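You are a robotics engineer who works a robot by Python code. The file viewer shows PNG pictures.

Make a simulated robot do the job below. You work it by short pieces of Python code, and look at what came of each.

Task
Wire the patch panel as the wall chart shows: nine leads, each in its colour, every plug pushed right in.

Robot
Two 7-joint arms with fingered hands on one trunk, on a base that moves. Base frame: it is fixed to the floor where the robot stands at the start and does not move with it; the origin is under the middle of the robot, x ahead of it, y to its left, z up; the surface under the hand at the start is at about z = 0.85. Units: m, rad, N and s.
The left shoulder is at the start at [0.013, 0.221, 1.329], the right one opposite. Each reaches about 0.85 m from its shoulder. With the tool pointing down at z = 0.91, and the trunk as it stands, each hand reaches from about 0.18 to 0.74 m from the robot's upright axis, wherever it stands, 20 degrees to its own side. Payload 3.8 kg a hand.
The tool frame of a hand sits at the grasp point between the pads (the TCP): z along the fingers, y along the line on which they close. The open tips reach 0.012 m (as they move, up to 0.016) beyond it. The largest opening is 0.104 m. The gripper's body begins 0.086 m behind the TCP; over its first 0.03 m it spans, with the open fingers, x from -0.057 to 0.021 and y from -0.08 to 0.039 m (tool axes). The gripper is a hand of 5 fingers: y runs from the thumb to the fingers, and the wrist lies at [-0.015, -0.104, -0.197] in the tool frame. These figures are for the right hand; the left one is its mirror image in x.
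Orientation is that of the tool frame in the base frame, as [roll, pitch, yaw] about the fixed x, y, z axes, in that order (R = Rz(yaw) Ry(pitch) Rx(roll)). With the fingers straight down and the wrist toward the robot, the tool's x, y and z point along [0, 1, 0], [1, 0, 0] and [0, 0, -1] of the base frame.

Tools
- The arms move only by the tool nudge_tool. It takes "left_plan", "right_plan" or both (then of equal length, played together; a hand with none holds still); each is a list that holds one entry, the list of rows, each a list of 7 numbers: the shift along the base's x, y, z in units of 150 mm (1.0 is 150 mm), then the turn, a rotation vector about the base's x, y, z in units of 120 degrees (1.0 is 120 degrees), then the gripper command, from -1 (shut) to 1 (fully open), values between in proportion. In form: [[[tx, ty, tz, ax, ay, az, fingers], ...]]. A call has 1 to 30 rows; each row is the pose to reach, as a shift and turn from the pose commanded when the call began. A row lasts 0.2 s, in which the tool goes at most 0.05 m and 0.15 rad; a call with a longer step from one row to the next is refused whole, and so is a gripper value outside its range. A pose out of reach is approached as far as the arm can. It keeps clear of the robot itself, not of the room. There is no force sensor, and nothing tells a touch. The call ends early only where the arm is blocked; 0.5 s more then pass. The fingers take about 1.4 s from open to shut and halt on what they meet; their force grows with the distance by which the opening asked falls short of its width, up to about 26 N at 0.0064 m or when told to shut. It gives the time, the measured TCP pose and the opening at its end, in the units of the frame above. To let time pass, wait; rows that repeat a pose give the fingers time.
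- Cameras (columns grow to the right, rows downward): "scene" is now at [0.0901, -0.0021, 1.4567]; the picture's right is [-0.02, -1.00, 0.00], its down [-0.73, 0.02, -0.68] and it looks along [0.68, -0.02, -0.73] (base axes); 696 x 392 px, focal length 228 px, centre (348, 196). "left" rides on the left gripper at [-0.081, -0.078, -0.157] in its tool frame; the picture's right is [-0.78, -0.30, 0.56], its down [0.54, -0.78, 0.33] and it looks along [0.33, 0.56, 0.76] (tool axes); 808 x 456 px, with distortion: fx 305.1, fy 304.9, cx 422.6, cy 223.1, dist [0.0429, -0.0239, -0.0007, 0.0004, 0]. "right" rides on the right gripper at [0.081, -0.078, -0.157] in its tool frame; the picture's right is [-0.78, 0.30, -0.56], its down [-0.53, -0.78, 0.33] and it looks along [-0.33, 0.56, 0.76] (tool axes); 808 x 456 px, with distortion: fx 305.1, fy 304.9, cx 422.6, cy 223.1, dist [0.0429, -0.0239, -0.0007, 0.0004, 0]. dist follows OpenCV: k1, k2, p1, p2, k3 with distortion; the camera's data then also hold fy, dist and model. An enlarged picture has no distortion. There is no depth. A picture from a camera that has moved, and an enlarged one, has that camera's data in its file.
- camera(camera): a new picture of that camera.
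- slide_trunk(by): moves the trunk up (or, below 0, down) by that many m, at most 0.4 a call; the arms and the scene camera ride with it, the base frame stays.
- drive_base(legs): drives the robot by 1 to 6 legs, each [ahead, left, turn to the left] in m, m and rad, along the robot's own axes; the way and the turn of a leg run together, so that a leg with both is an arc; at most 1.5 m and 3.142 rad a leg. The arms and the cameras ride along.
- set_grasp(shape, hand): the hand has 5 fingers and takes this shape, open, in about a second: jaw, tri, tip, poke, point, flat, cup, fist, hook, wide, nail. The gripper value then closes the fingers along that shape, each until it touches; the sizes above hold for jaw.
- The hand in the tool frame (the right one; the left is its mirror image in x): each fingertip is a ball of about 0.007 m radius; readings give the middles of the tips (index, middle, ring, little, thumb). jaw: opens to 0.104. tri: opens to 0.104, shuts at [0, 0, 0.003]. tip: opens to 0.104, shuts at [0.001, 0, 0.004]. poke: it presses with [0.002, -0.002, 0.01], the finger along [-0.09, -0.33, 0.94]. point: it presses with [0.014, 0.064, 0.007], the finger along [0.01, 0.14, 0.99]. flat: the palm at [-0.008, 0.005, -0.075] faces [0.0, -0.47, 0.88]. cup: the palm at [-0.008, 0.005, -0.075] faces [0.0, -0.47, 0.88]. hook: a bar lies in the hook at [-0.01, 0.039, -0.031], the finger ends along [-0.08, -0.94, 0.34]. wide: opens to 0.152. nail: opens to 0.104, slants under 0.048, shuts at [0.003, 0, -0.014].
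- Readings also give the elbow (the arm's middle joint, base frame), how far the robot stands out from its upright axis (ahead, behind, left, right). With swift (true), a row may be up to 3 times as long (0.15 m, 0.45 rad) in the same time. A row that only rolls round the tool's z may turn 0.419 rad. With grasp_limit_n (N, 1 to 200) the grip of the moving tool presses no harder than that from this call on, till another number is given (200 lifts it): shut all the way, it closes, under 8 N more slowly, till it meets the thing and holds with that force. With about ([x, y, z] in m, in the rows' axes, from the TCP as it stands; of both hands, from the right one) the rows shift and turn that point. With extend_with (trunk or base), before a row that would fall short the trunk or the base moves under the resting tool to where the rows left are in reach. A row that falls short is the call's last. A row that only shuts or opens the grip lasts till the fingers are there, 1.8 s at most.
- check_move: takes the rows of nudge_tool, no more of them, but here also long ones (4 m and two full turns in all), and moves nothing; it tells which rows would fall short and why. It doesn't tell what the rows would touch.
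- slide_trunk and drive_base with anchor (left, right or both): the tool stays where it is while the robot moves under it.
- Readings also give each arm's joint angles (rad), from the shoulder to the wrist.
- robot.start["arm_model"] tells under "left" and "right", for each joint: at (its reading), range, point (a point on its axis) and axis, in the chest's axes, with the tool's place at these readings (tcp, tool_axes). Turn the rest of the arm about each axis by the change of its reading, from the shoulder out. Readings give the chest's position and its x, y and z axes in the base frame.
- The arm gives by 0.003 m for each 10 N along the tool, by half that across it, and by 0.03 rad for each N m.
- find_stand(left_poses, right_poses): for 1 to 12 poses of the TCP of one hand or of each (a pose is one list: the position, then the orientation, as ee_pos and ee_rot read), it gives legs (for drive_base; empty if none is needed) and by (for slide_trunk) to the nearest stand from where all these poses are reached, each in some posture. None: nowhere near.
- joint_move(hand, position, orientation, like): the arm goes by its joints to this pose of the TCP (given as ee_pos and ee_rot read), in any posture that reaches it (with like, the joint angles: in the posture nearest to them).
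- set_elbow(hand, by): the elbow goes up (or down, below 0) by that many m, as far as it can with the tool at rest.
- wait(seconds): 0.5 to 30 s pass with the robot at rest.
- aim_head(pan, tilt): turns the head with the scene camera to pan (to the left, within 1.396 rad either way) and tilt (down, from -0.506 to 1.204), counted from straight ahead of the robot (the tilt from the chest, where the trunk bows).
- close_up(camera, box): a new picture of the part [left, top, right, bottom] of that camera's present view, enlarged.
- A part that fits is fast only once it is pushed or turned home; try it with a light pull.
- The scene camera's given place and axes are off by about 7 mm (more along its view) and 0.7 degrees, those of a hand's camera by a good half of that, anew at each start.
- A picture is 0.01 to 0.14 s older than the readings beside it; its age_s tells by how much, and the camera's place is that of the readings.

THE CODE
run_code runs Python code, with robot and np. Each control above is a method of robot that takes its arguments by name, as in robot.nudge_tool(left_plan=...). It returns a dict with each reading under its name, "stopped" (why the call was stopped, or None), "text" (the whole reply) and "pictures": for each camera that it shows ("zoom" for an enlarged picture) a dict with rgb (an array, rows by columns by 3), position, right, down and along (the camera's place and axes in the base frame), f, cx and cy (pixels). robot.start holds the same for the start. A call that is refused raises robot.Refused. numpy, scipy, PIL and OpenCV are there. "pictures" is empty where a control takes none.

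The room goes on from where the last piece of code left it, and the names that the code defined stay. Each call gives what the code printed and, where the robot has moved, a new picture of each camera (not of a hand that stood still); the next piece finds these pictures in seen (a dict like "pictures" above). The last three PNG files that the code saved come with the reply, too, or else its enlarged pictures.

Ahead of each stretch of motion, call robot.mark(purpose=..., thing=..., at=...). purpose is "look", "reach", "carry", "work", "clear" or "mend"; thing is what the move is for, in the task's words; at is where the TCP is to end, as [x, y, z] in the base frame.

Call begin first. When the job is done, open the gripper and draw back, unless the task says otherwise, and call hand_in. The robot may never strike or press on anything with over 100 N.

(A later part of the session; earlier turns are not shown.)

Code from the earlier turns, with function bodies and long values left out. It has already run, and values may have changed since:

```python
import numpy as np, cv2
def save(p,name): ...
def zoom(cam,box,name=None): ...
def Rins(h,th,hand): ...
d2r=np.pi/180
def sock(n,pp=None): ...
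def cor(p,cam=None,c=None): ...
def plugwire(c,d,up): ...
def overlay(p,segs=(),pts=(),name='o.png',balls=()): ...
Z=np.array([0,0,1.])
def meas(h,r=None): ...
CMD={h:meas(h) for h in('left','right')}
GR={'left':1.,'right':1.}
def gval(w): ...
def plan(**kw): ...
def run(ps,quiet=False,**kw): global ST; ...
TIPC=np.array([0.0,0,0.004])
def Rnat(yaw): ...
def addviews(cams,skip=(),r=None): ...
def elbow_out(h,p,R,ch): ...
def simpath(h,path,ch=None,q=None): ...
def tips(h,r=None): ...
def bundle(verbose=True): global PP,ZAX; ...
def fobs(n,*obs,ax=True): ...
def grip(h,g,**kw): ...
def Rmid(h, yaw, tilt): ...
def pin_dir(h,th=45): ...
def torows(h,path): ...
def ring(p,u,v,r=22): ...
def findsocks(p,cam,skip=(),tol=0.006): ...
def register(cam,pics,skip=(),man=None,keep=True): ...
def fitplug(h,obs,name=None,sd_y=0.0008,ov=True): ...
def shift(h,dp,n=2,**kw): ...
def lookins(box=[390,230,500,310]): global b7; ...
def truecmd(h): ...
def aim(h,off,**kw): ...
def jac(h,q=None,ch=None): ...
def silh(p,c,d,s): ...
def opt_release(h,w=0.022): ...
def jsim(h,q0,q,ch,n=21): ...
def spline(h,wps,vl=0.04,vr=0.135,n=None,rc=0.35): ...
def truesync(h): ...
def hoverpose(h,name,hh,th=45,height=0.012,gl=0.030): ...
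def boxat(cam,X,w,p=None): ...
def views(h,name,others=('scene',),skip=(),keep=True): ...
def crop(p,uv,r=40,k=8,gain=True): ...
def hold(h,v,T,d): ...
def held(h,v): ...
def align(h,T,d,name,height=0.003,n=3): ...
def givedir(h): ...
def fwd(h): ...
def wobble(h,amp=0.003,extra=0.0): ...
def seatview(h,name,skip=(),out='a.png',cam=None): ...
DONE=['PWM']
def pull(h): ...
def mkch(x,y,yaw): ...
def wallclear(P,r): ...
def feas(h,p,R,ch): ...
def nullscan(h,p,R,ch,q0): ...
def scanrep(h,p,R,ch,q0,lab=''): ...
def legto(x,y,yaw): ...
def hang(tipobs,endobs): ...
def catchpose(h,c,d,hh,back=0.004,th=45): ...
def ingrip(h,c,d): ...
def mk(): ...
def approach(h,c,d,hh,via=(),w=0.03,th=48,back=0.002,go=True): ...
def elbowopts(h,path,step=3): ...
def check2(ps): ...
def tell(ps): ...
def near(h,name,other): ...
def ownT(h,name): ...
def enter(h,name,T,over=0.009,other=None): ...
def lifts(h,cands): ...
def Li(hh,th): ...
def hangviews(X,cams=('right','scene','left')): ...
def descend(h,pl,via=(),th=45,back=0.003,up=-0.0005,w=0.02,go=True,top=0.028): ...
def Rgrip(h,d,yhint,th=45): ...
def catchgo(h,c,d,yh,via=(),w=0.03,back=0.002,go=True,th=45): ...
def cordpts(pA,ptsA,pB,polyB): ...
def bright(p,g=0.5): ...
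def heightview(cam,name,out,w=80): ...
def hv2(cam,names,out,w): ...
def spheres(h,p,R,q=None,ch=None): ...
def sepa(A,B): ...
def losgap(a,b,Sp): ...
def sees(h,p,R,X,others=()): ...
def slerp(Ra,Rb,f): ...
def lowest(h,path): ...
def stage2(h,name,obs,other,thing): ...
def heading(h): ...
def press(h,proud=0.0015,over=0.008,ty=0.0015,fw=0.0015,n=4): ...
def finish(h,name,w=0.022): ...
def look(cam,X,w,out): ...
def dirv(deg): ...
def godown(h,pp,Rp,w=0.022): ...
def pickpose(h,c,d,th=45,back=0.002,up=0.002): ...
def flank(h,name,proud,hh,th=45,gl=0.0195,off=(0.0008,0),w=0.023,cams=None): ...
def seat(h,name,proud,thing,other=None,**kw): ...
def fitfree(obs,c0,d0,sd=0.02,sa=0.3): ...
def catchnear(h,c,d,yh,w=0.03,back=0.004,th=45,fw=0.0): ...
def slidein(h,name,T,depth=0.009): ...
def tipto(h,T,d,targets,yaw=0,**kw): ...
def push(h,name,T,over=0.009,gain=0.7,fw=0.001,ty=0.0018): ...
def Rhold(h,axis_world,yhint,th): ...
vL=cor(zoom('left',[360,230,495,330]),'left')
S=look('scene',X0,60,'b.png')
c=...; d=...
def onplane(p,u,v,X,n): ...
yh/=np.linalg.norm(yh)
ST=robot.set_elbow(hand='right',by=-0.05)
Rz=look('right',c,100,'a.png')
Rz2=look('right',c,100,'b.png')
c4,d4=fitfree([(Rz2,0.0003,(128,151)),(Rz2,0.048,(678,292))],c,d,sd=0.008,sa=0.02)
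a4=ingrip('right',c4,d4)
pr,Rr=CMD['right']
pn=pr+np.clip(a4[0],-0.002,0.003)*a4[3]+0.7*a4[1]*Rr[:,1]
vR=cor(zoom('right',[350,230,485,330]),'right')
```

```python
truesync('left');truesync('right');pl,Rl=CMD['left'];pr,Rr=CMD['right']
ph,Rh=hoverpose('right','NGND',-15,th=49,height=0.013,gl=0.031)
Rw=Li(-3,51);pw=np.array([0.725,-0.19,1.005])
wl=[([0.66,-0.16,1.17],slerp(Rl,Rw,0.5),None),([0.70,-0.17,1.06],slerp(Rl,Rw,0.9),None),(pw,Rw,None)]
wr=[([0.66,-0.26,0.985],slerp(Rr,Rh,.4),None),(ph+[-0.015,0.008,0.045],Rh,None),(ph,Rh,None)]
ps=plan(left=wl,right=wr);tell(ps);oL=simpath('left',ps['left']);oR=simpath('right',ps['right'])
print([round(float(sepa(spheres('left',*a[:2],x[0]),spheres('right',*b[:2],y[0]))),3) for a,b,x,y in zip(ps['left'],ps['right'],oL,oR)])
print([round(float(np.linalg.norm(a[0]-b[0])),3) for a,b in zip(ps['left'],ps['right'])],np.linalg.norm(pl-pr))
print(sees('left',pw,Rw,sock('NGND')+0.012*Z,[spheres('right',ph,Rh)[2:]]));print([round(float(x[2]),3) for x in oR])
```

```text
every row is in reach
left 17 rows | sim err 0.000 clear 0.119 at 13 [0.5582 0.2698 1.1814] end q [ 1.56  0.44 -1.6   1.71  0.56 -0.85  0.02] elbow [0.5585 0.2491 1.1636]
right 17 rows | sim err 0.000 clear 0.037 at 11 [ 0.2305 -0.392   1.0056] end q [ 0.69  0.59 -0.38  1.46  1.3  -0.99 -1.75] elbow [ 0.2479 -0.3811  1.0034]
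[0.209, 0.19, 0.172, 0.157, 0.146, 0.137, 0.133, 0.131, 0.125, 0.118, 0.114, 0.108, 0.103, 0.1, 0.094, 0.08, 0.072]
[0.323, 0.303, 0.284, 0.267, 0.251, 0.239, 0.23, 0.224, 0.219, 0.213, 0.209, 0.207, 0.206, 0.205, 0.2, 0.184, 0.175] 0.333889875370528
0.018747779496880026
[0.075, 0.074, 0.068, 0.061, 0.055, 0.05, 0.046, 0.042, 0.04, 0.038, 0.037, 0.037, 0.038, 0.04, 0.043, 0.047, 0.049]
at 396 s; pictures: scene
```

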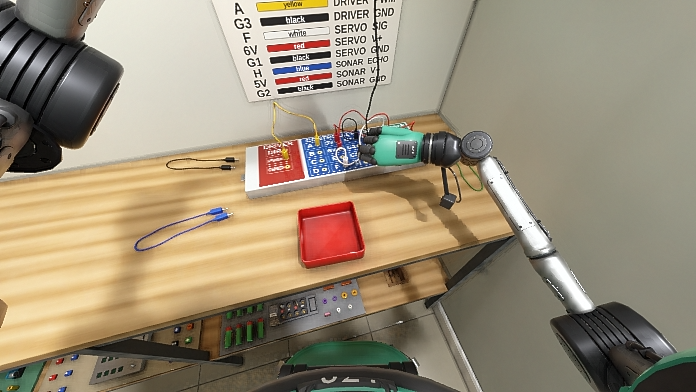

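```python
robot.mark(purpose='carry',thing='second black lead to SONAR GND and G2',at=list(map(float,ph)))
run(ps,grasp_limit_n=14);print(ST['right_fingertips'][0],ST['right_fingertips'][4],ST['left_fingertips'][0],ST['left_fingertips'][4])
vo,v2=views('right','NGND',others=('left',),skip=DONE)
```

```text
left pos [ 0.7255 -0.1917  1.0079] err mm [ 0.5 -1.7  2.9] rot err [0.003 0.007 0.005] gap 0.0055 q [1.567, 0.433, -1.595, 1.703, 0.579, -0.857, 0.012] elbow [0.5589, 0.2466, 1.1652]
right pos [ 0.7291 -0.3488  0.9312] err mm [-0.3  0.4 -1.2] rot err [-0.    -0.005 -0.002] gap 0.0091 q [0.688, 0.59, -0.374, 1.463, 1.297, -0.988, -1.752] elbow [0.2475, -0.3809, 1.005]
t 400.2 stopped None chest [0.1645, 0.0365, 1.1968]
[0.0046, 0.0095, 0.0038] [0.0019, -0.0111, 0.0021] [-0.0004, 0.009, 0.0042] [0.0006, -0.0117, 0.0035]
right [['NGND'], ['H'], ['NGND']] dx [-1.3  0.4  0.4 -0.7 -1.  -0.2] rms mm 0.053
left [['NGND'], ['B', 'C', 'D']] dx [-0.6 -0.1  1.3  1.7 -1.  -0.4] rms mm 0.026
at 400 s; pictures: scene, right, left, a.png, b.png
```

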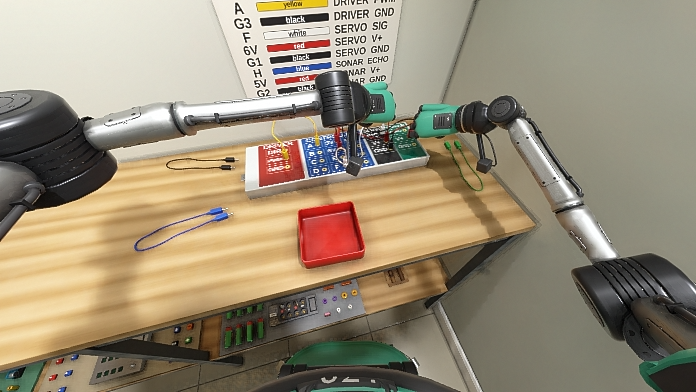

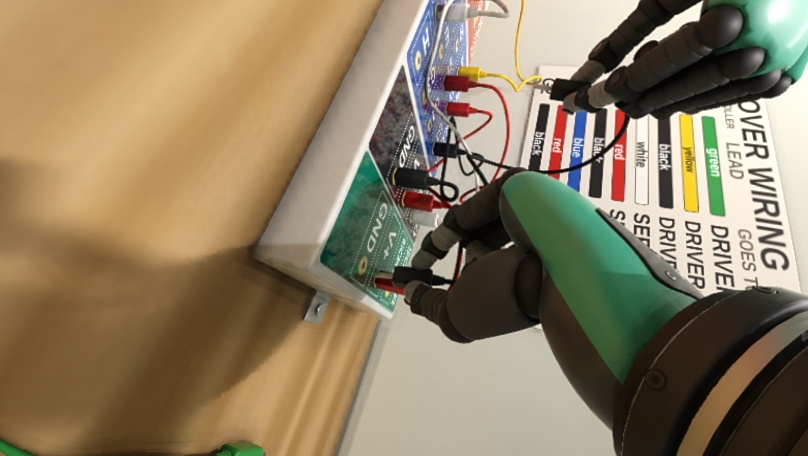

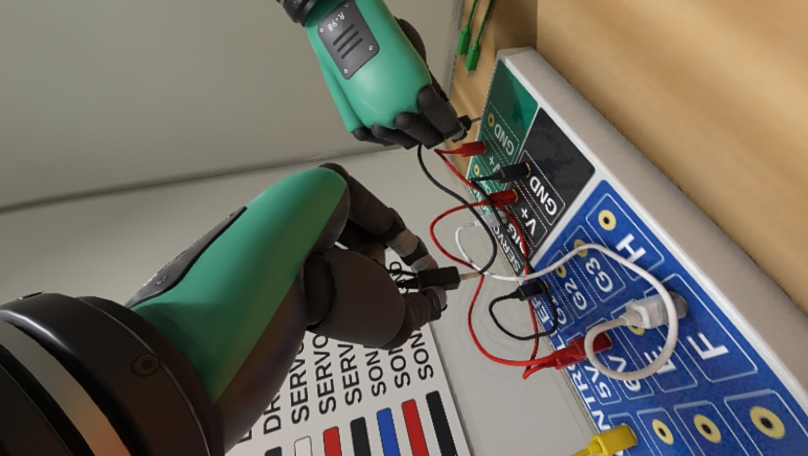

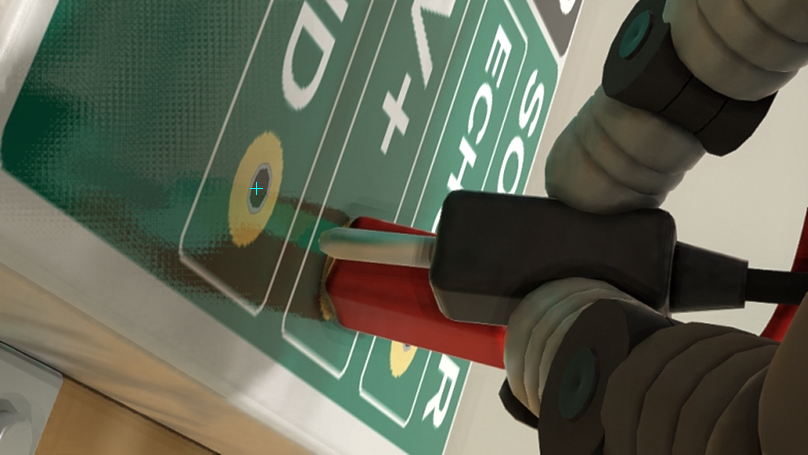

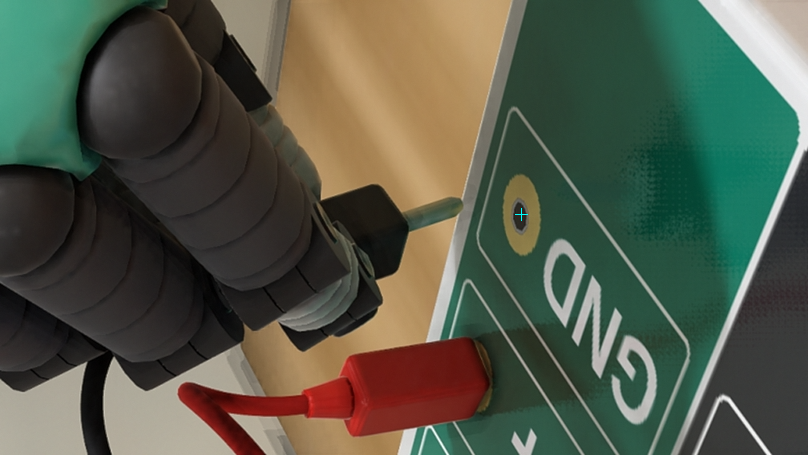

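```python
T,d=fitplug('right',[(vo,0,(319,240)),(vo,.048,(745,283)),(vo,None,(434,251)),(v2,0,(463,204)),(v2,None,(405,221))],name='NGND',ov=False);hold('right',vo,T,d)
ps=tipto('right',T,d,[sock('NGND')+0.007*Z,sock('NGND')+0.003*Z],yaw=0,vl=0.008);tell(ps)
s_=spheres('right',*ps['right'][-1][:2]);print('wall',(s_[:,1]-s_[:,3]+0.49+0.062*s_[:,0]).min(),'low',(s_[:,2]-s_[:,3]).round(3))
```

```text
tip [ 0.7314 -0.3539  0.8953] dir [-0.0147 -0.1306 -0.9913] tilt deg 7.6 | tool tip [ 0.0248 -0.0044  0.0261] dir [ 0.7383 -0.1309  0.6617] grip from tip 0.0317 off -0.0006 -0.0029 res [-0.2 -0.5 -0.1  0.4 -0.2 -0.1  0.9 -1.  -3.3 -0.7 -0.7 -0.2]
offset mm [-0.84 -3.92  9.51]
every row is in reach
right 2 rows | sim err 0.000 clear 0.033 at 1 [ 0.247  -0.3748  0.9965] end q [ 0.66  0.56 -0.32  1.4   1.42 -0.99 -1.82] elbow [ 0.247  -0.3748  0.9965]
wall 0.04134612240367497 low [0.916 0.913 0.932 0.952 0.926 0.938 0.949 0.972 0.961 0.972 0.989 1.002 0.937 0.979]
at 400 s; pictures: scene
```

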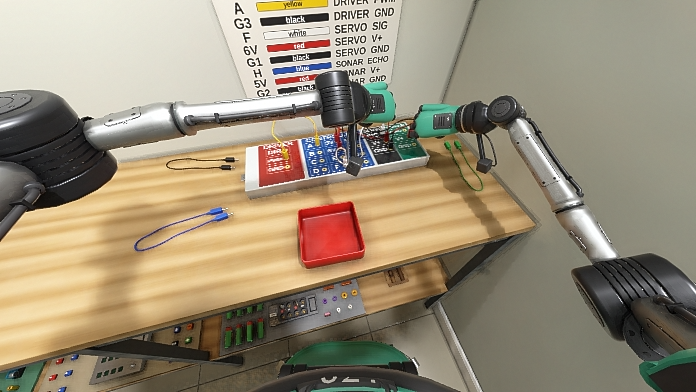

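```python
robot.mark(purpose='work',thing='black plug into SONAR GND',at=list(map(float,sock('NGND')+0.02*Z)))
run(ps)
T,d,vo,v2=near('right','NGND','left')
```

```text
left pos [ 0.7242 -0.1901  1.0064] err mm [-0.8 -0.1  1.4] rot err [0.001 0.007 0.005] gap 0.0055 q [1.567, 0.435, -1.595, 1.707, 0.579, -0.859, 0.014] elbow [0.5598, 0.2501, 1.1633]
right pos [ 0.7311 -0.3496  0.9252] err mm [1.7 0.  0.2] rot err [ 0.008 -0.002 -0.002] gap 0.0086 q [0.665, 0.559, -0.314, 1.393, 1.426, -0.99, -1.82] elbow [0.2469, -0.372, 0.9959]
t 401.2 stopped None chest [0.1642, 0.0365, 1.1969]
right [[], ['H'], []] dx [-0.5  0.8  0.4 -0.9 -0.5 -0.3] rms mm 0.007
left [[], ['B', 'C', 'D']] dx [ 0.1 -0.1 -0.1  0.1  0.  -0. ] rms mm 0.007
offset [0.59 0.54 3.52] dir [-0.0012  0.0095 -1.    ]
at 401 s; pictures: scene, right, a.png, b.png
```

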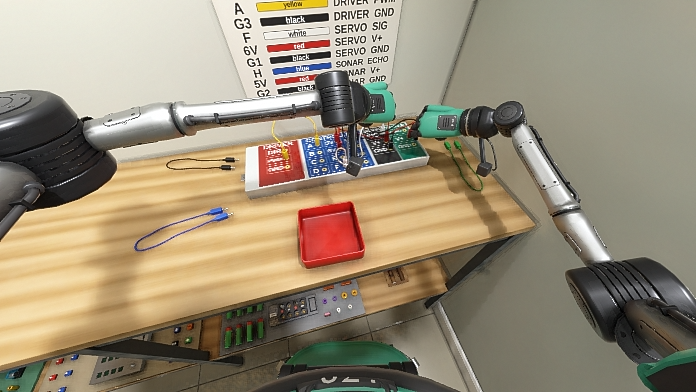

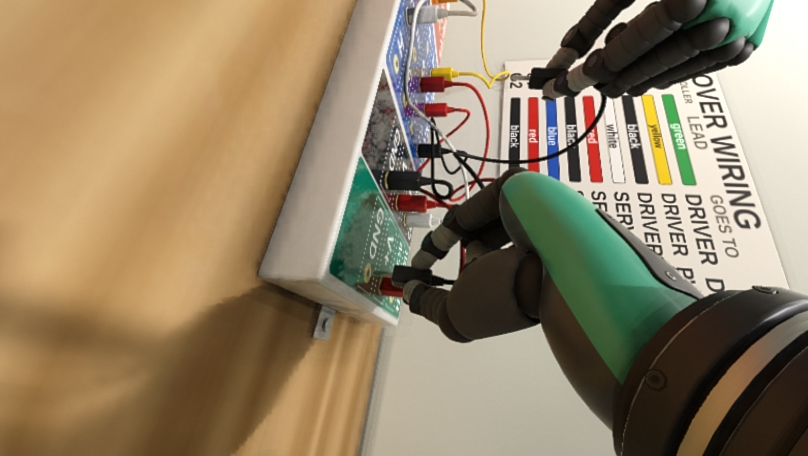

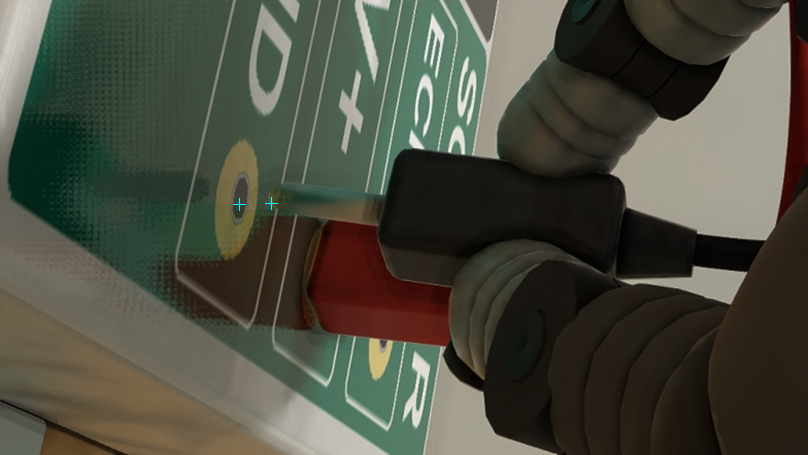

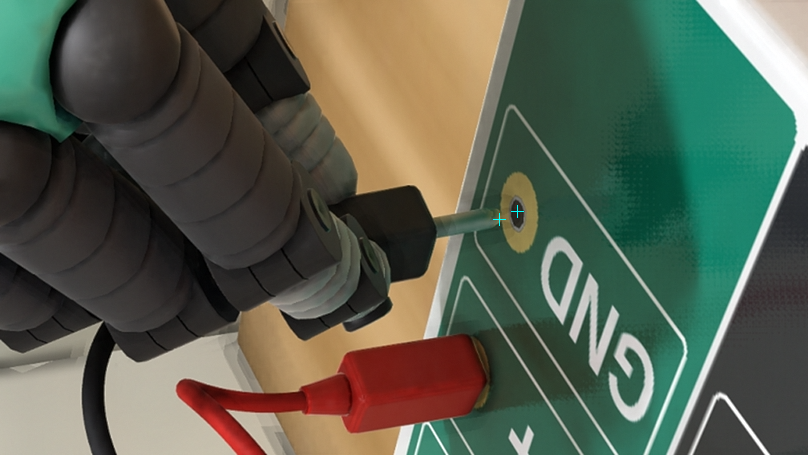

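```python
T,d=fitplug('right',[(vo,0,(266,195)),(vo,.048,(694,253)),(vo,None,(380,210)),(v2,0,(500,217)),(v2,None,(436,227))],name='NGND',ov=False);hold('right',vo,T,d)
if np.hypot(*(T-sock('NGND'))[:2])<0.002:
    truesync('right');push('right','NGND',T,gain=0.85,fw=0.0005);print(ST['right_fingertips'][0],ST['right_fingertips'][4])
    va=heightview('right','NGND','a.png',135);vb=heightview('left','NGND','b.png',90)
```

```text
tip [ 0.7321 -0.3488  0.8893] dir [-0.0112  0.0358 -0.9993] tilt deg 2.1 | tool tip [ 0.026  -0.0039  0.0245] dir [ 0.7508 -0.1065  0.6519] grip from tip 0.0315 off -0.0001 -0.0012 res [ 1.9  0.5  0.2  0.2 -0.5  2.2  0.2 -0.6 -2.7 -0.1 -0.3 -0.2]
offset mm [-0.2   1.2   3.47]
give [ 0.1503 -0.0333  1.    ]
left pos [ 0.7229 -0.1886  1.0085] err mm [-2.1  1.4  3.5] rot err [0.004 0.005 0.007] gap 0.0055 q [1.566, 0.435, -1.595, 1.707, 0.579, -0.859, 0.014] elbow [0.5598, 0.2501, 1.1633]
right pos [ 0.7288 -0.3524  0.9068] err mm [ 0.3 -0.5 10.4] rot err [ 0.006 -0.013 -0.003] gap 0.0098 q [0.641, 0.541, -0.307, 1.351, 1.447, -0.963, -1.894] elbow [0.2418, -0.3695, 0.9906]
t 402.9 stopped None chest [0.1617, 0.0401, 1.1968]
[0.0042, 0.0102, 0.0044] [0.0019, -0.0098, 0.0024]
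right [[], [], []] dx [0. 0. 0. 0. 0. 0.] rms mm None
left [[], [], ['H', 'ECHO']] dx [ 0.1 -0.3  0.4  0.5  0.7  0.2] rms mm 0.009
at 403 s; pictures: scene, right, a.png, b.png
```

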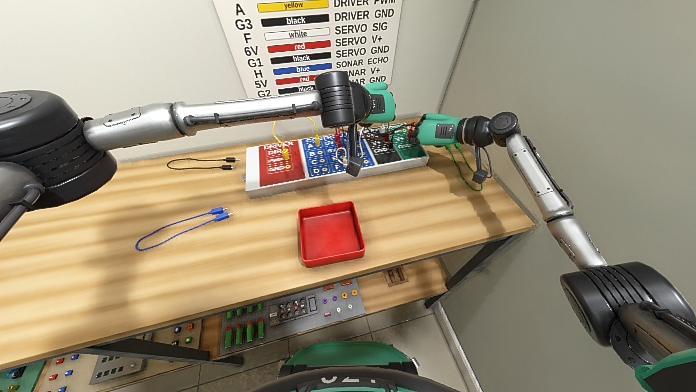

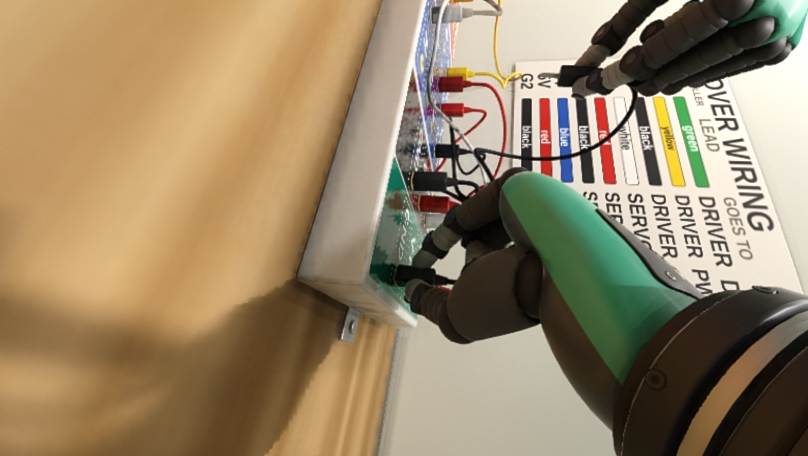

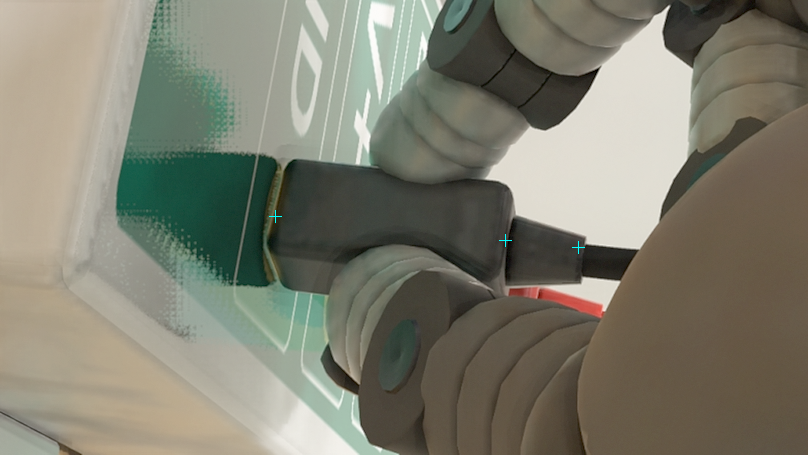

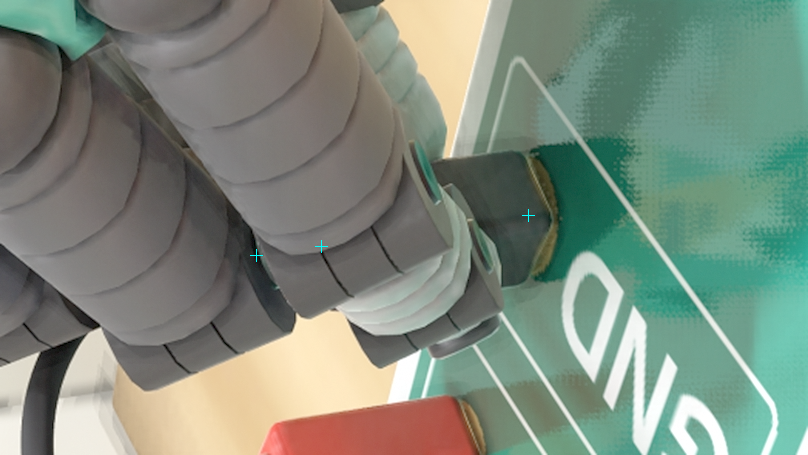

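```python
finish('right','NGND',w=0.021)
pr,Rr=CMD['right'];ps=plan(right=[(pr-0.05*Rr[:,2]+0.005*Z,None,None),([0.665,-0.315,0.985],Rins(-17*d2r,48*d2r,'right'),None)],vl=0.035)
if tell(ps):
    run(ps)
    pl,Rl=meas('left');X=pl+Rl@TIPC-0.008*Z
    vo=look('left',X,135,'a.png');save(bright(vo,.6),'a.png');v2=look('right',X-0.04*Z,260,'b.png');save(bright(v2,.7),'b.png')
```

```text
left pos [ 0.7252 -0.1893  1.0089] err mm [0.2 0.7 3.9] rot err [0.001 0.006 0.004] gap 0.0055 q [1.567, 0.435, -1.595, 1.707, 0.581, -0.859, 0.014] elbow [0.5598, 0.2501, 1.1633]
right pos [ 0.7296 -0.3521  0.9099] err mm [ 0.5  0.3 -2.3] rot err [0.006 0.002 0.   ] gap 0.0098 q [0.653, 0.548, -0.311, 1.36, 1.436, -0.981, -1.866] elbow [0.2462, -0.3709, 0.9936]
t 403.9 stopped None chest [0.1637, 0.0379, 1.1955]
right [[], [], []] dx [0. 0. 0. 0. 0. 0.] rms mm None
every row is in reach
right 5 rows | sim err 0.000 clear 0.023 at 4 [ 0.1991 -0.4042  1.007 ] end q [ 0.56  0.74 -0.31  1.86  1.22 -1.04 -1.41] elbow [ 0.1991 -0.4042  1.007 ]
left pos [ 0.7249 -0.1895  1.0088] err mm [-0.1  0.5  3.8] rot err [0.001 0.006 0.004] gap 0.0055 q [1.566, 0.435, -1.595, 1.707, 0.579, -0.859, 0.014] elbow [0.5598, 0.2501, 1.1633]
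right pos [ 0.6658 -0.3141  0.983 ] err mm [ 0.8  0.9 -2. ] rot err [ 0.005  0.    -0.003] gap 0.0204 q [0.55, 0.735, -0.307, 1.861, 1.211, -1.042, -1.414] elbow [0.1992, -0.4, 1.0042]
t 406.9 stopped None chest [0.1632, 0.0377, 1.1957]
left [[], [], ['ECHO']] dx [ 0.1  0.2  0.  -0.3  0.1  0.1] rms mm 0.001
right [['B', 'E', 'G2', 'H'], ['B', 'D', 'E', 'G2', 'H'], []] dx [ 0.3  0.2  0.6  1.1  1.6 -0.8] rms mm 0.052
at 407 s; pictures: scene, right, c.png, a.png, b.png
```

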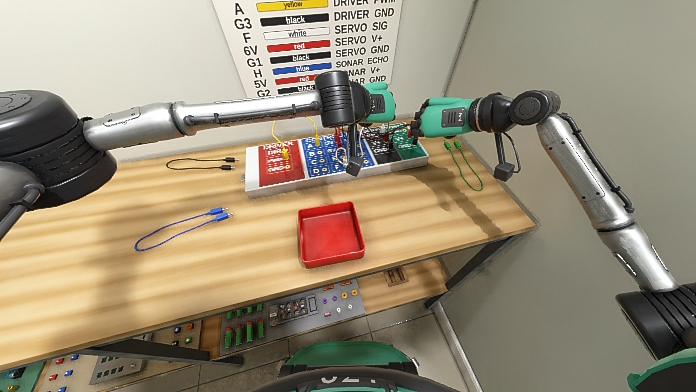

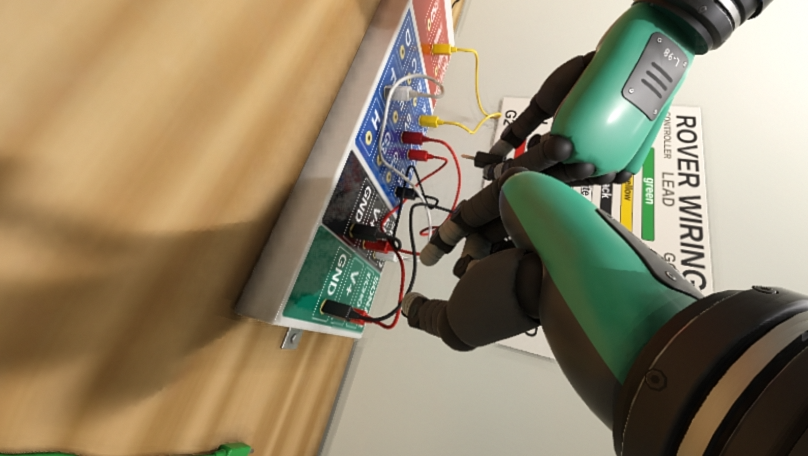

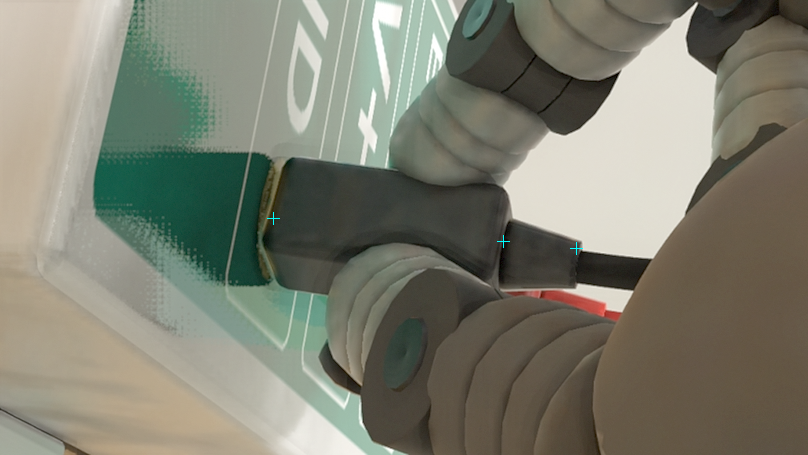

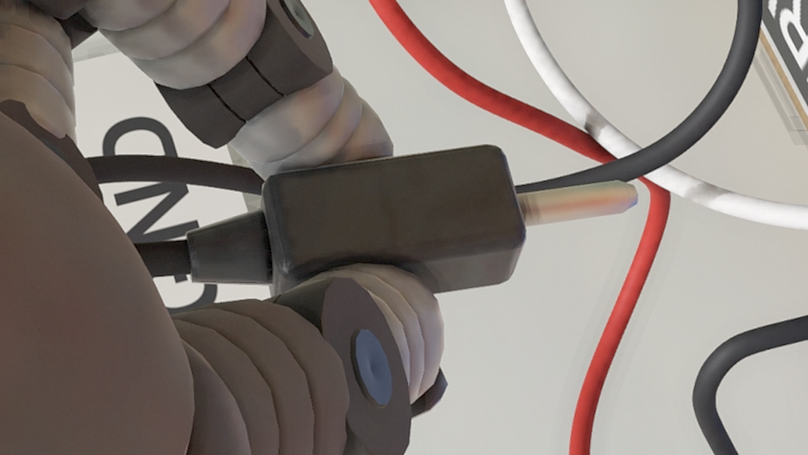

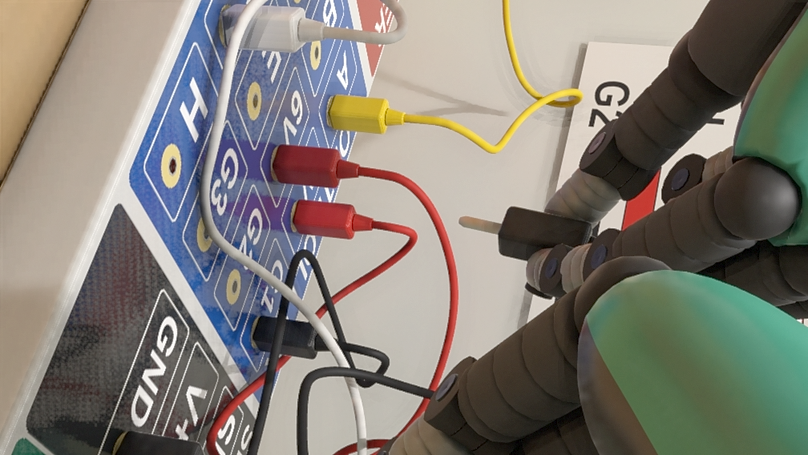

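```python
def reg(cam,pic):
    ps_=[pic,zoom(cam,[380,0,808,230]),zoom(cam,[380,226,808,456])] if cam=='left' else [pic,zoom(cam,[0,0,440,240]),zoom(cam,[0,216,440,456])]
    return register(cam,ps_,skip=DONE,keep=False)[0]
full=robot.camera(camera='left')['pictures']['left'];vo=reg('left',zoom('left',boxat('left',X,135,full)))
T,d=fitplug('left',[(vo,0,(638,193)),(vo,.048,(190,257)),(vo,None,(520,210)),(v2,0,(459,221)),(v2,None,(499,228))],name='G2',ov=False);hold('left',vo,T,d)
side=np.array([0.767,-0.211,0.8858])
ps=tipto('left',T,d,[side+0.07*Z+[-0.008,0,0],side+0.028*Z],vl=0.022)
if tell(ps):
    robot.mark(purpose='carry',thing='black plug to G2, past the cords',at=list(map(float,ps['left'][-1][0])))
    run(ps)
    vo=reg('left',zoom('left',boxat('left',sock('G2')+0.022*Z,190)));T,d=held('left',vo);print(T-side,d);overlay(bright(vo,.7),[],[T,sock('G2')],'a.png')
    v2=look('right',sock('G2')+0.025*Z,150,'b.png');overlay(bright(v2,.7),[],[T,sock('G2')],'b.png')
```

```text
left [[], ['H', 'ECHO'], ['B', 'C', 'D']] dx [-0.2  0.7 -0.3  0.9  0.6  0.8] rms mm 0.014
tip [ 0.7268 -0.1858  0.9743] dir [ 0.0595  0.0893 -0.9942] tilt deg 6.2 | tool tip [-0.0256 -0.0037  0.0232] dir [-0.734  -0.0911  0.673 ] grip from tip 0.0321 off -0.0006 -0.0031 res [-0.8  0.   0.3  0.4  0.1 -0.7  0.1  0.5 -2.3 -0.7 -0.8  0.1]
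offset mm [-49.99   8.51  88.51]
every row is in reach
left 5 rows | sim err 0.000 clear 0.100 at 4 [0.5522 0.2269 1.1291] end q [ 1.44  0.35 -1.6   1.44  0.52 -0.61  0.02] elbow [0.5522 0.2269 1.1291]
left pos [ 0.7673 -0.2115  0.949 ] err mm [0.1 0.1 0.5] rot err [0.002 0.004 0.007] gap 0.0055 q [1.433, 0.354, -1.58, 1.443, 0.522, -0.627, 0.014] elbow [0.5508, 0.2275, 1.1242]
right pos [ 0.6662 -0.3143  0.9835] err mm [ 1.2  0.7 -1.5] rot err [ 0.003 -0.001 -0.003] gap 0.0204 q [0.552, 0.735, -0.307, 1.859, 1.213, -1.042, -1.415] elbow [0.1992, -0.4, 1.0042]
t 408.2 stopped None chest [0.1632, 0.0377, 1.1957]
left [[], [], ['H']] dx [ 0.2  1.1 -0.1 -0.6  0.1  0.3] rms mm 0.007
[-0.      0.0008  0.0299] [ 0.0032 -0.0008 -1.    ]
right [['G2'], ['B', 'D', 'E', 'G2', 'H'], []] dx [-0.  -0.3  1.2 -0.1  0.6 -0.5] rms mm 0.055
at 408 s; pictures: scene, left, a.png, b.png
```

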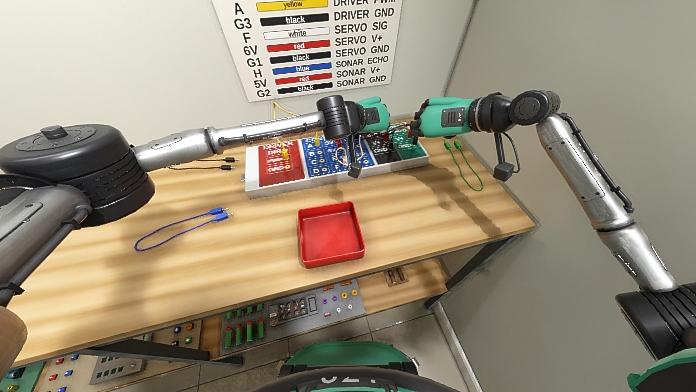

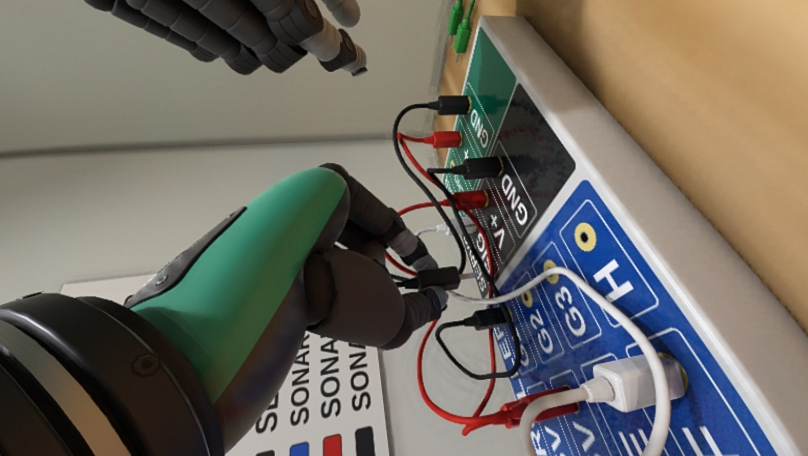

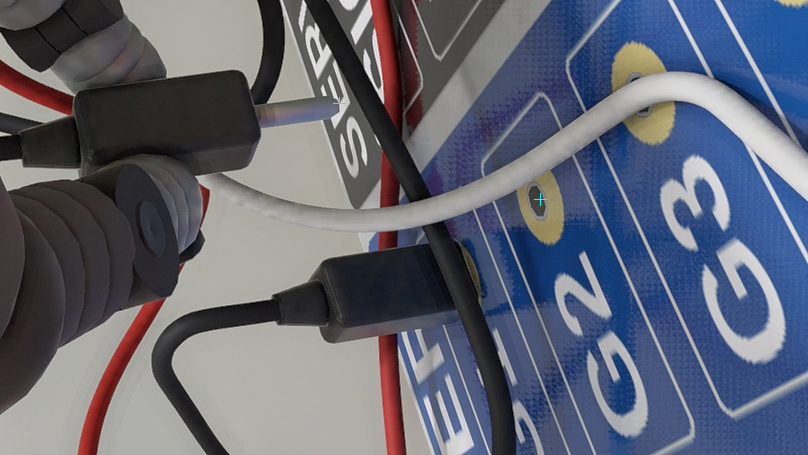

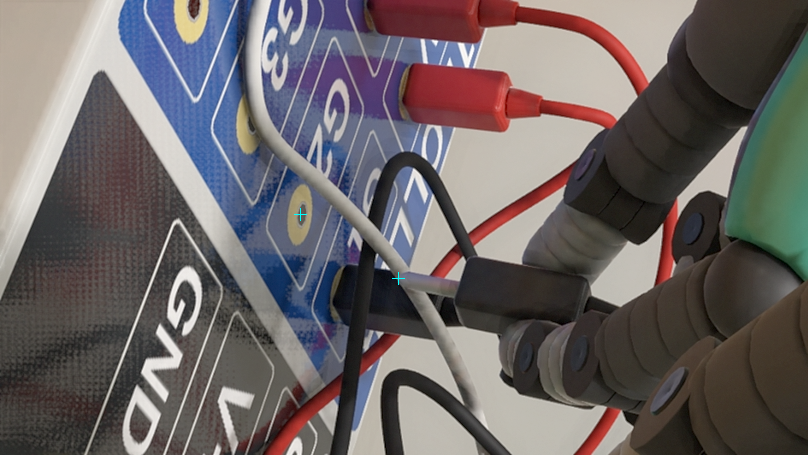

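```python
robot.mark(purpose='work',thing='black plug into G2',at=list(map(float,sock('G2')+0.02*Z)))
ps=tipto('left',T,d,[side+0.004*Z+[0,0.002,0],sock('G2')+0.003*Z],vl=0.008)
run(ps)
T,d,vo,v2=near('left','G2','right')
overlay(bright(vo,.7),[],[T,sock('G2')],'a.png');overlay(bright(v2,.7),[],[T,sock('G2')],'b.png')
```

```text
left pos [ 0.7758 -0.1963  0.9222] err mm [-1.4 -0.6  0. ] rot err [-0.001  0.     0.008] gap 0.0055 q [1.4, 0.382, -1.611, 1.421, 0.469, -0.56, 0.045] elbow [0.5484, 0.2374, 1.1193]
right pos [ 0.666  -0.3142  0.9835] err mm [ 1.   0.8 -1.5] rot err [ 0.003 -0.001 -0.003] gap 0.0204 q [0.552, 0.735, -0.307, 1.859, 1.213, -1.04, -1.417] elbow [0.2004, -0.4027, 1.0061]
t 409.9 stopped None chest [0.1627, 0.0387, 1.1967]
left [[], ['H'], []] dx [-0.4 -0.7  0.1  0.4 -0.2 -0.1] rms mm 0.005
right [[], ['D', 'E', 'H']] dx [ 0.2 -0.4  0.9 -1.2  0.4 -0.5] rms mm 0.033
offset [-0.74 -1.03  2.14] dir [ 0.0055 -0.0012 -1.    ]
at 410 s; pictures: scene, left, a.png, b.png
```

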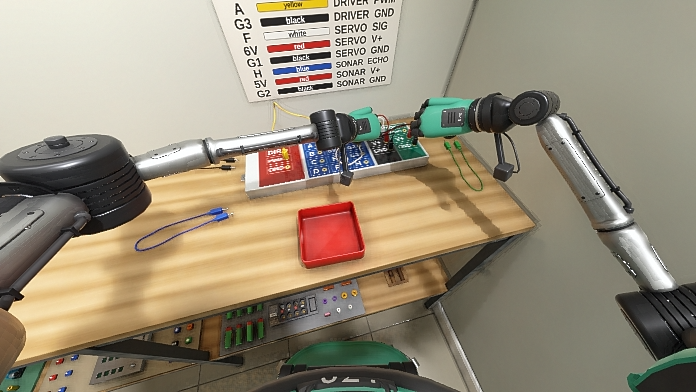

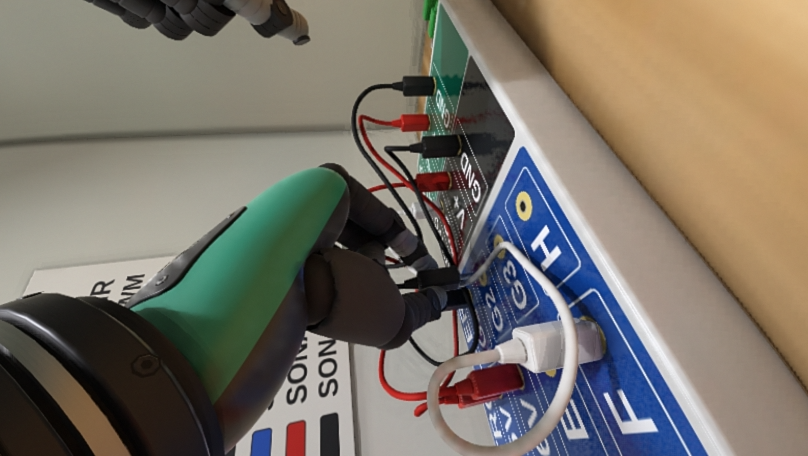

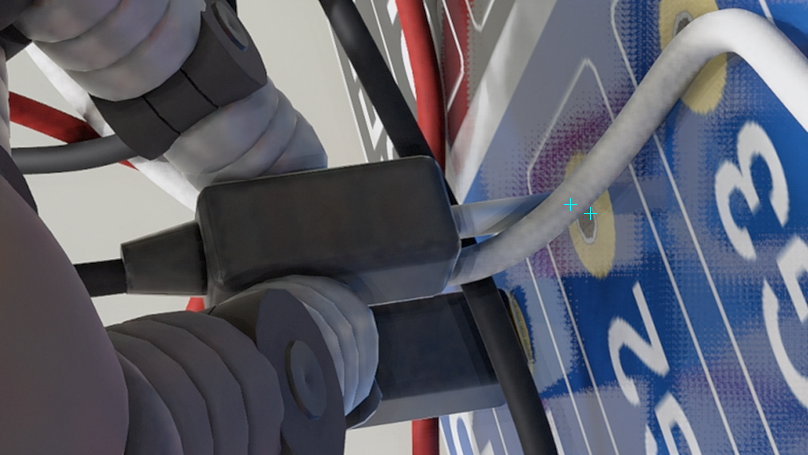

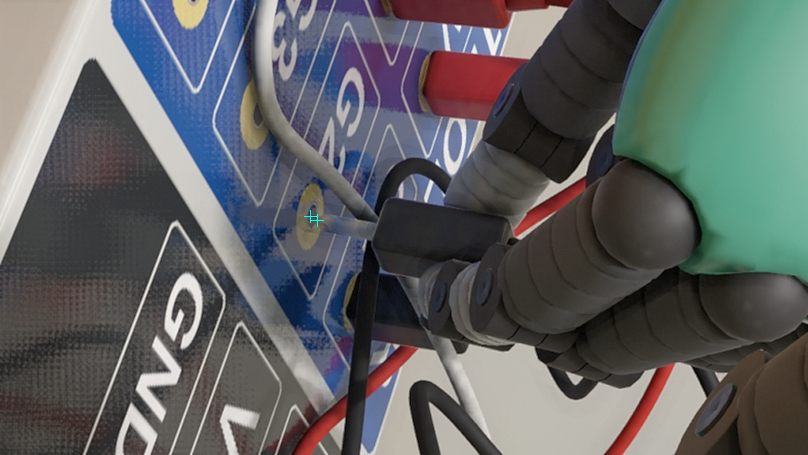

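```python
G=sock('G2')
o=cordpts(vo,[(660,95),(600,170),(560,215),(510,250),(468,268)],v2,[(262,60),(268,105),(290,135),(330,180),(372,215),(400,250)])
for x in o:
    for y in x: print('white',((y-G)*1e3).round(1))
o=cordpts(vo,[(350,40),(410,140),(480,295),(520,400)],v2,[(352,454),(360,340),(368,260),(380,200),(395,170),(420,166),(445,185)])
for x in o:
    for y in x: print('black',((y-G)*1e3).round(1))
T,d=fitplug('left',[(vo,.048,(124,268)),(vo,.040,(205,258)),(vo,None,(457,220)),(vo,None,(530,211)),(v2,0,(322,224)),(v2,None,(372,231))],name='G2',ov=False)
```

```text
(660, 95) [[0.7475, -0.1904, 0.888]]
(600, 170) [[0.7603, -0.1905, 0.8904]]
(560, 215) [[0.7689, -0.1907, 0.8925]]
(510, 250) [[0.7758, -0.1912, 0.8962]]
(468, 268) [[0.781, -0.1924, 0.8993]]
white [-29.3   4.    2.2]
white [-16.5   3.8   4.6]
white [-7.9  3.7  6.7]
white [-1.   3.2 10.3]
white [ 4.2  1.9 13.5]
(350, 40) [[0.7887, -0.228, 0.9019], [0.7439, -0.1983, 0.9164]]
(410, 140) [[0.7881, -0.2128, 0.8987], [0.7544, -0.1933, 0.9102]]
(480, 295) [[0.8028, -0.1993, 0.8913], [0.7722, -0.1851, 0.9021]]
(520, 400) [[0.821, -0.193, 0.8841], [0.7987, -0.1844, 0.8913], [0.7836, -0.1782, 0.8975]]
black [ 11.9 -33.7  16. ]
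black [-32.9  -3.9  30.6]
black [ 11.3 -18.5  12.9]
black [-22.3   1.   24.4]
black [26.  -4.9  5.4]
black [-4.6  9.3 16.3]
black [44.2  1.3 -1.8]
black [21.9 10.   5.5]
black [ 6.8 16.1 11.7]
tip [ 0.7771 -0.1959  0.8886] dir [ 0.0626 -0.0243 -0.9977] tilt deg 3.9 | tool tip [-0.0239 -0.0036  0.0234] dir [-0.6929 -0.0705  0.7176] grip from tip 0.0308 off 0.0001 -0.0036 res [-0.5  0.1 -1.4 -0.2  0.6 -0.  -1.2  1.3  1.2 -1.8  0.1 -0.9 -0.1]
offset mm [ 0.27 -1.51  2.77]
at 410 s; pictures: none, as the robot has not moved
```

```python
hold('left',vo,T,d)
robot.mark(purpose='work',thing='white cord pushed off G2 and G3',at=[0.764,-0.166,0.921])
z0=0.8858
ps=tipto('left',T,d,[[0.767,-0.198,z0+0.002],[0.763,-0.180,z0+0.0018],[0.762,-0.164,z0+0.0018],[0.762,-0.164,z0+0.0018],[0.771,-0.188,z0+0.003],sock('G2')+0.003*Z],vl=0.011,rc=0.15)
if tell(ps):
    run(ps)
    T,d,vo,v2=near('left','G2','right')
    overlay(bright(vo,.7),[],[T,sock('G2')],'a.png');overlay(bright(v2,.7),[],[T,sock('G2')],'b.png')
```

```text
every row is in reach
left 9 rows | sim err 0.000 clear 0.081 at 0 [0.5507 0.2328 1.1251] end q [ 1.46  0.36 -1.65  1.37  0.66 -0.54 -0.04] elbow [0.5525 0.2301 1.1332]
left pos [ 0.7762 -0.1967  0.9222] err mm [-1.4 -1.1 -0.2] rot err [0.007 0.001 0.009] gap 0.0055 q [1.449, 0.363, -1.637, 1.382, 0.651, -0.567, -0.047] elbow [0.5517, 0.2292, 1.1289]
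right pos [ 0.6661 -0.3143  0.9835] err mm [ 1.1  0.7 -1.5] rot err [ 0.003 -0.001 -0.003] gap 0.0204 q [0.552, 0.735, -0.307, 1.859, 1.213, -1.04, -1.417] elbow [0.2004, -0.4027, 1.0061]
t 412.1 stopped None chest [0.1628, 0.0385, 1.1967]
left [[], ['H'], ['G3']] dx [-0.   0.8  0.4 -0.5  0.3 -0.1] rms mm 0.023
right [['G3'], ['C', 'D', 'E', 'G3', 'H']] dx [ 0.1 -0.4  1.1 -0.8 -0.1  0. ] rms mm 0.036
offset [-0.73  0.03  2.65] dir [-0.0025  0.0058 -1.    ]
at 412 s; pictures: scene, left, a.png, b.png
```

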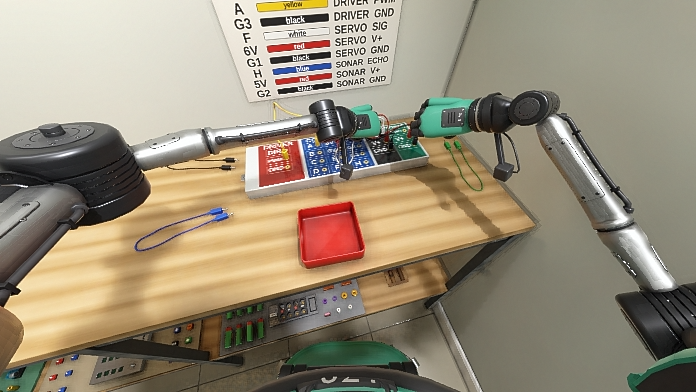

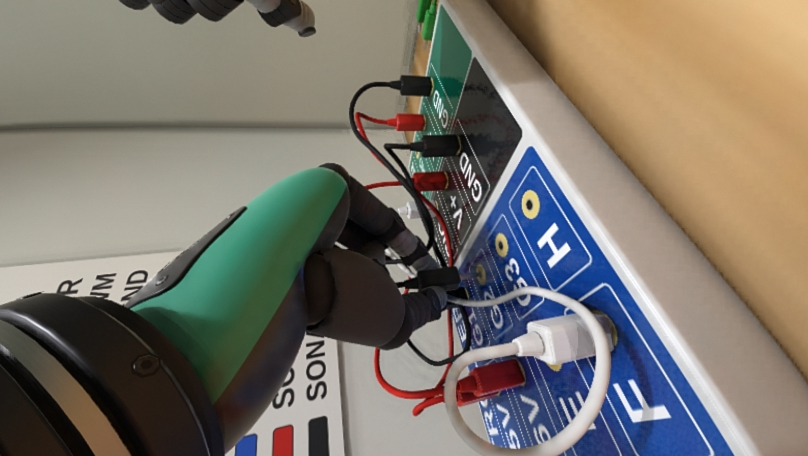

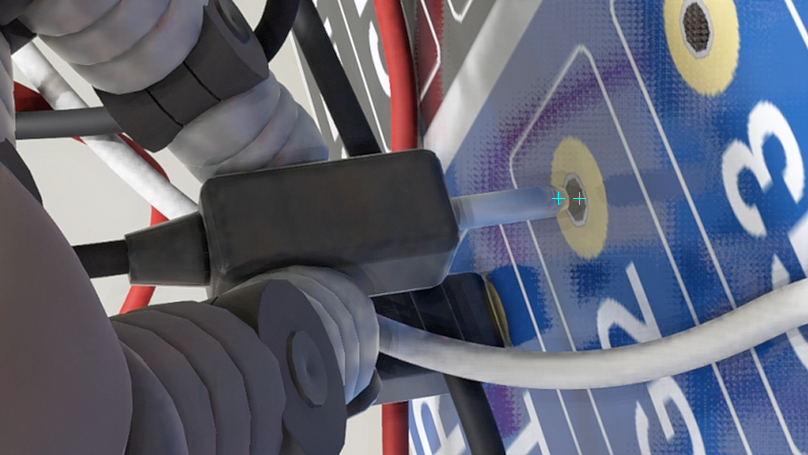

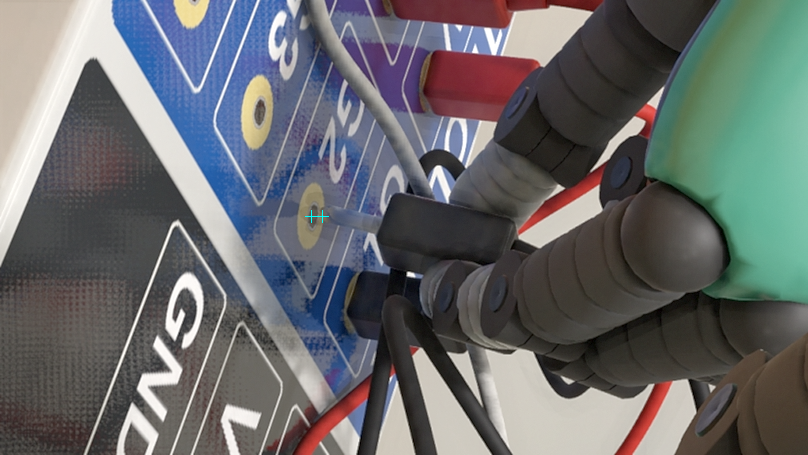

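```python
robot.mark(purpose='work',thing='black plug into G2',at=list(map(float,sock('G2')+0.02*Z)))
truesync('left');push('left','G2',T,gain=0.8,fw=0.0005);print(ST['left_fingertips'][0],ST['left_fingertips'][4])
va=heightview('left','G2','a.png',135);vb=heightview('right','G2','b.png',90)
```

```text
give [ 0.0893 -0.2189  1.    ]
left pos [ 0.7762 -0.1939  0.902 ] err mm [-1.7 -1.9  7.4] rot err [-0.002 -0.005  0.002] gap 0.0054 q [1.396, 0.363, -1.628, 1.363, 0.588, -0.531, -0.03] elbow [0.549, 0.2319, 1.1192]
right pos [ 0.6661 -0.3151  0.9831] err mm [ 1.1 -0.1 -1.9] rot err [ 0.003 -0.001 -0.003] gap 0.0204 q [0.55, 0.735, -0.309, 1.859, 1.213, -1.04, -1.417] elbow [0.2004, -0.4027, 1.0061]
t 413.8 stopped None chest [0.1624, 0.0376, 1.1975]
[-0.0004, 0.009, 0.0042] [0.0032, -0.0105, 0.0025]
left [[], [], ['H']] dx [-1.1  0.2  0.2 -0.1 -0.6  0. ] rms mm 0.007
right [['G3'], ['C', 'D', 'E', 'G3', 'H'], []] dx [-0.3  0.4  1.1 -2.3  0.2 -0.3] rms mm 0.031
at 414 s; pictures: scene, left, a.png, b.png
```

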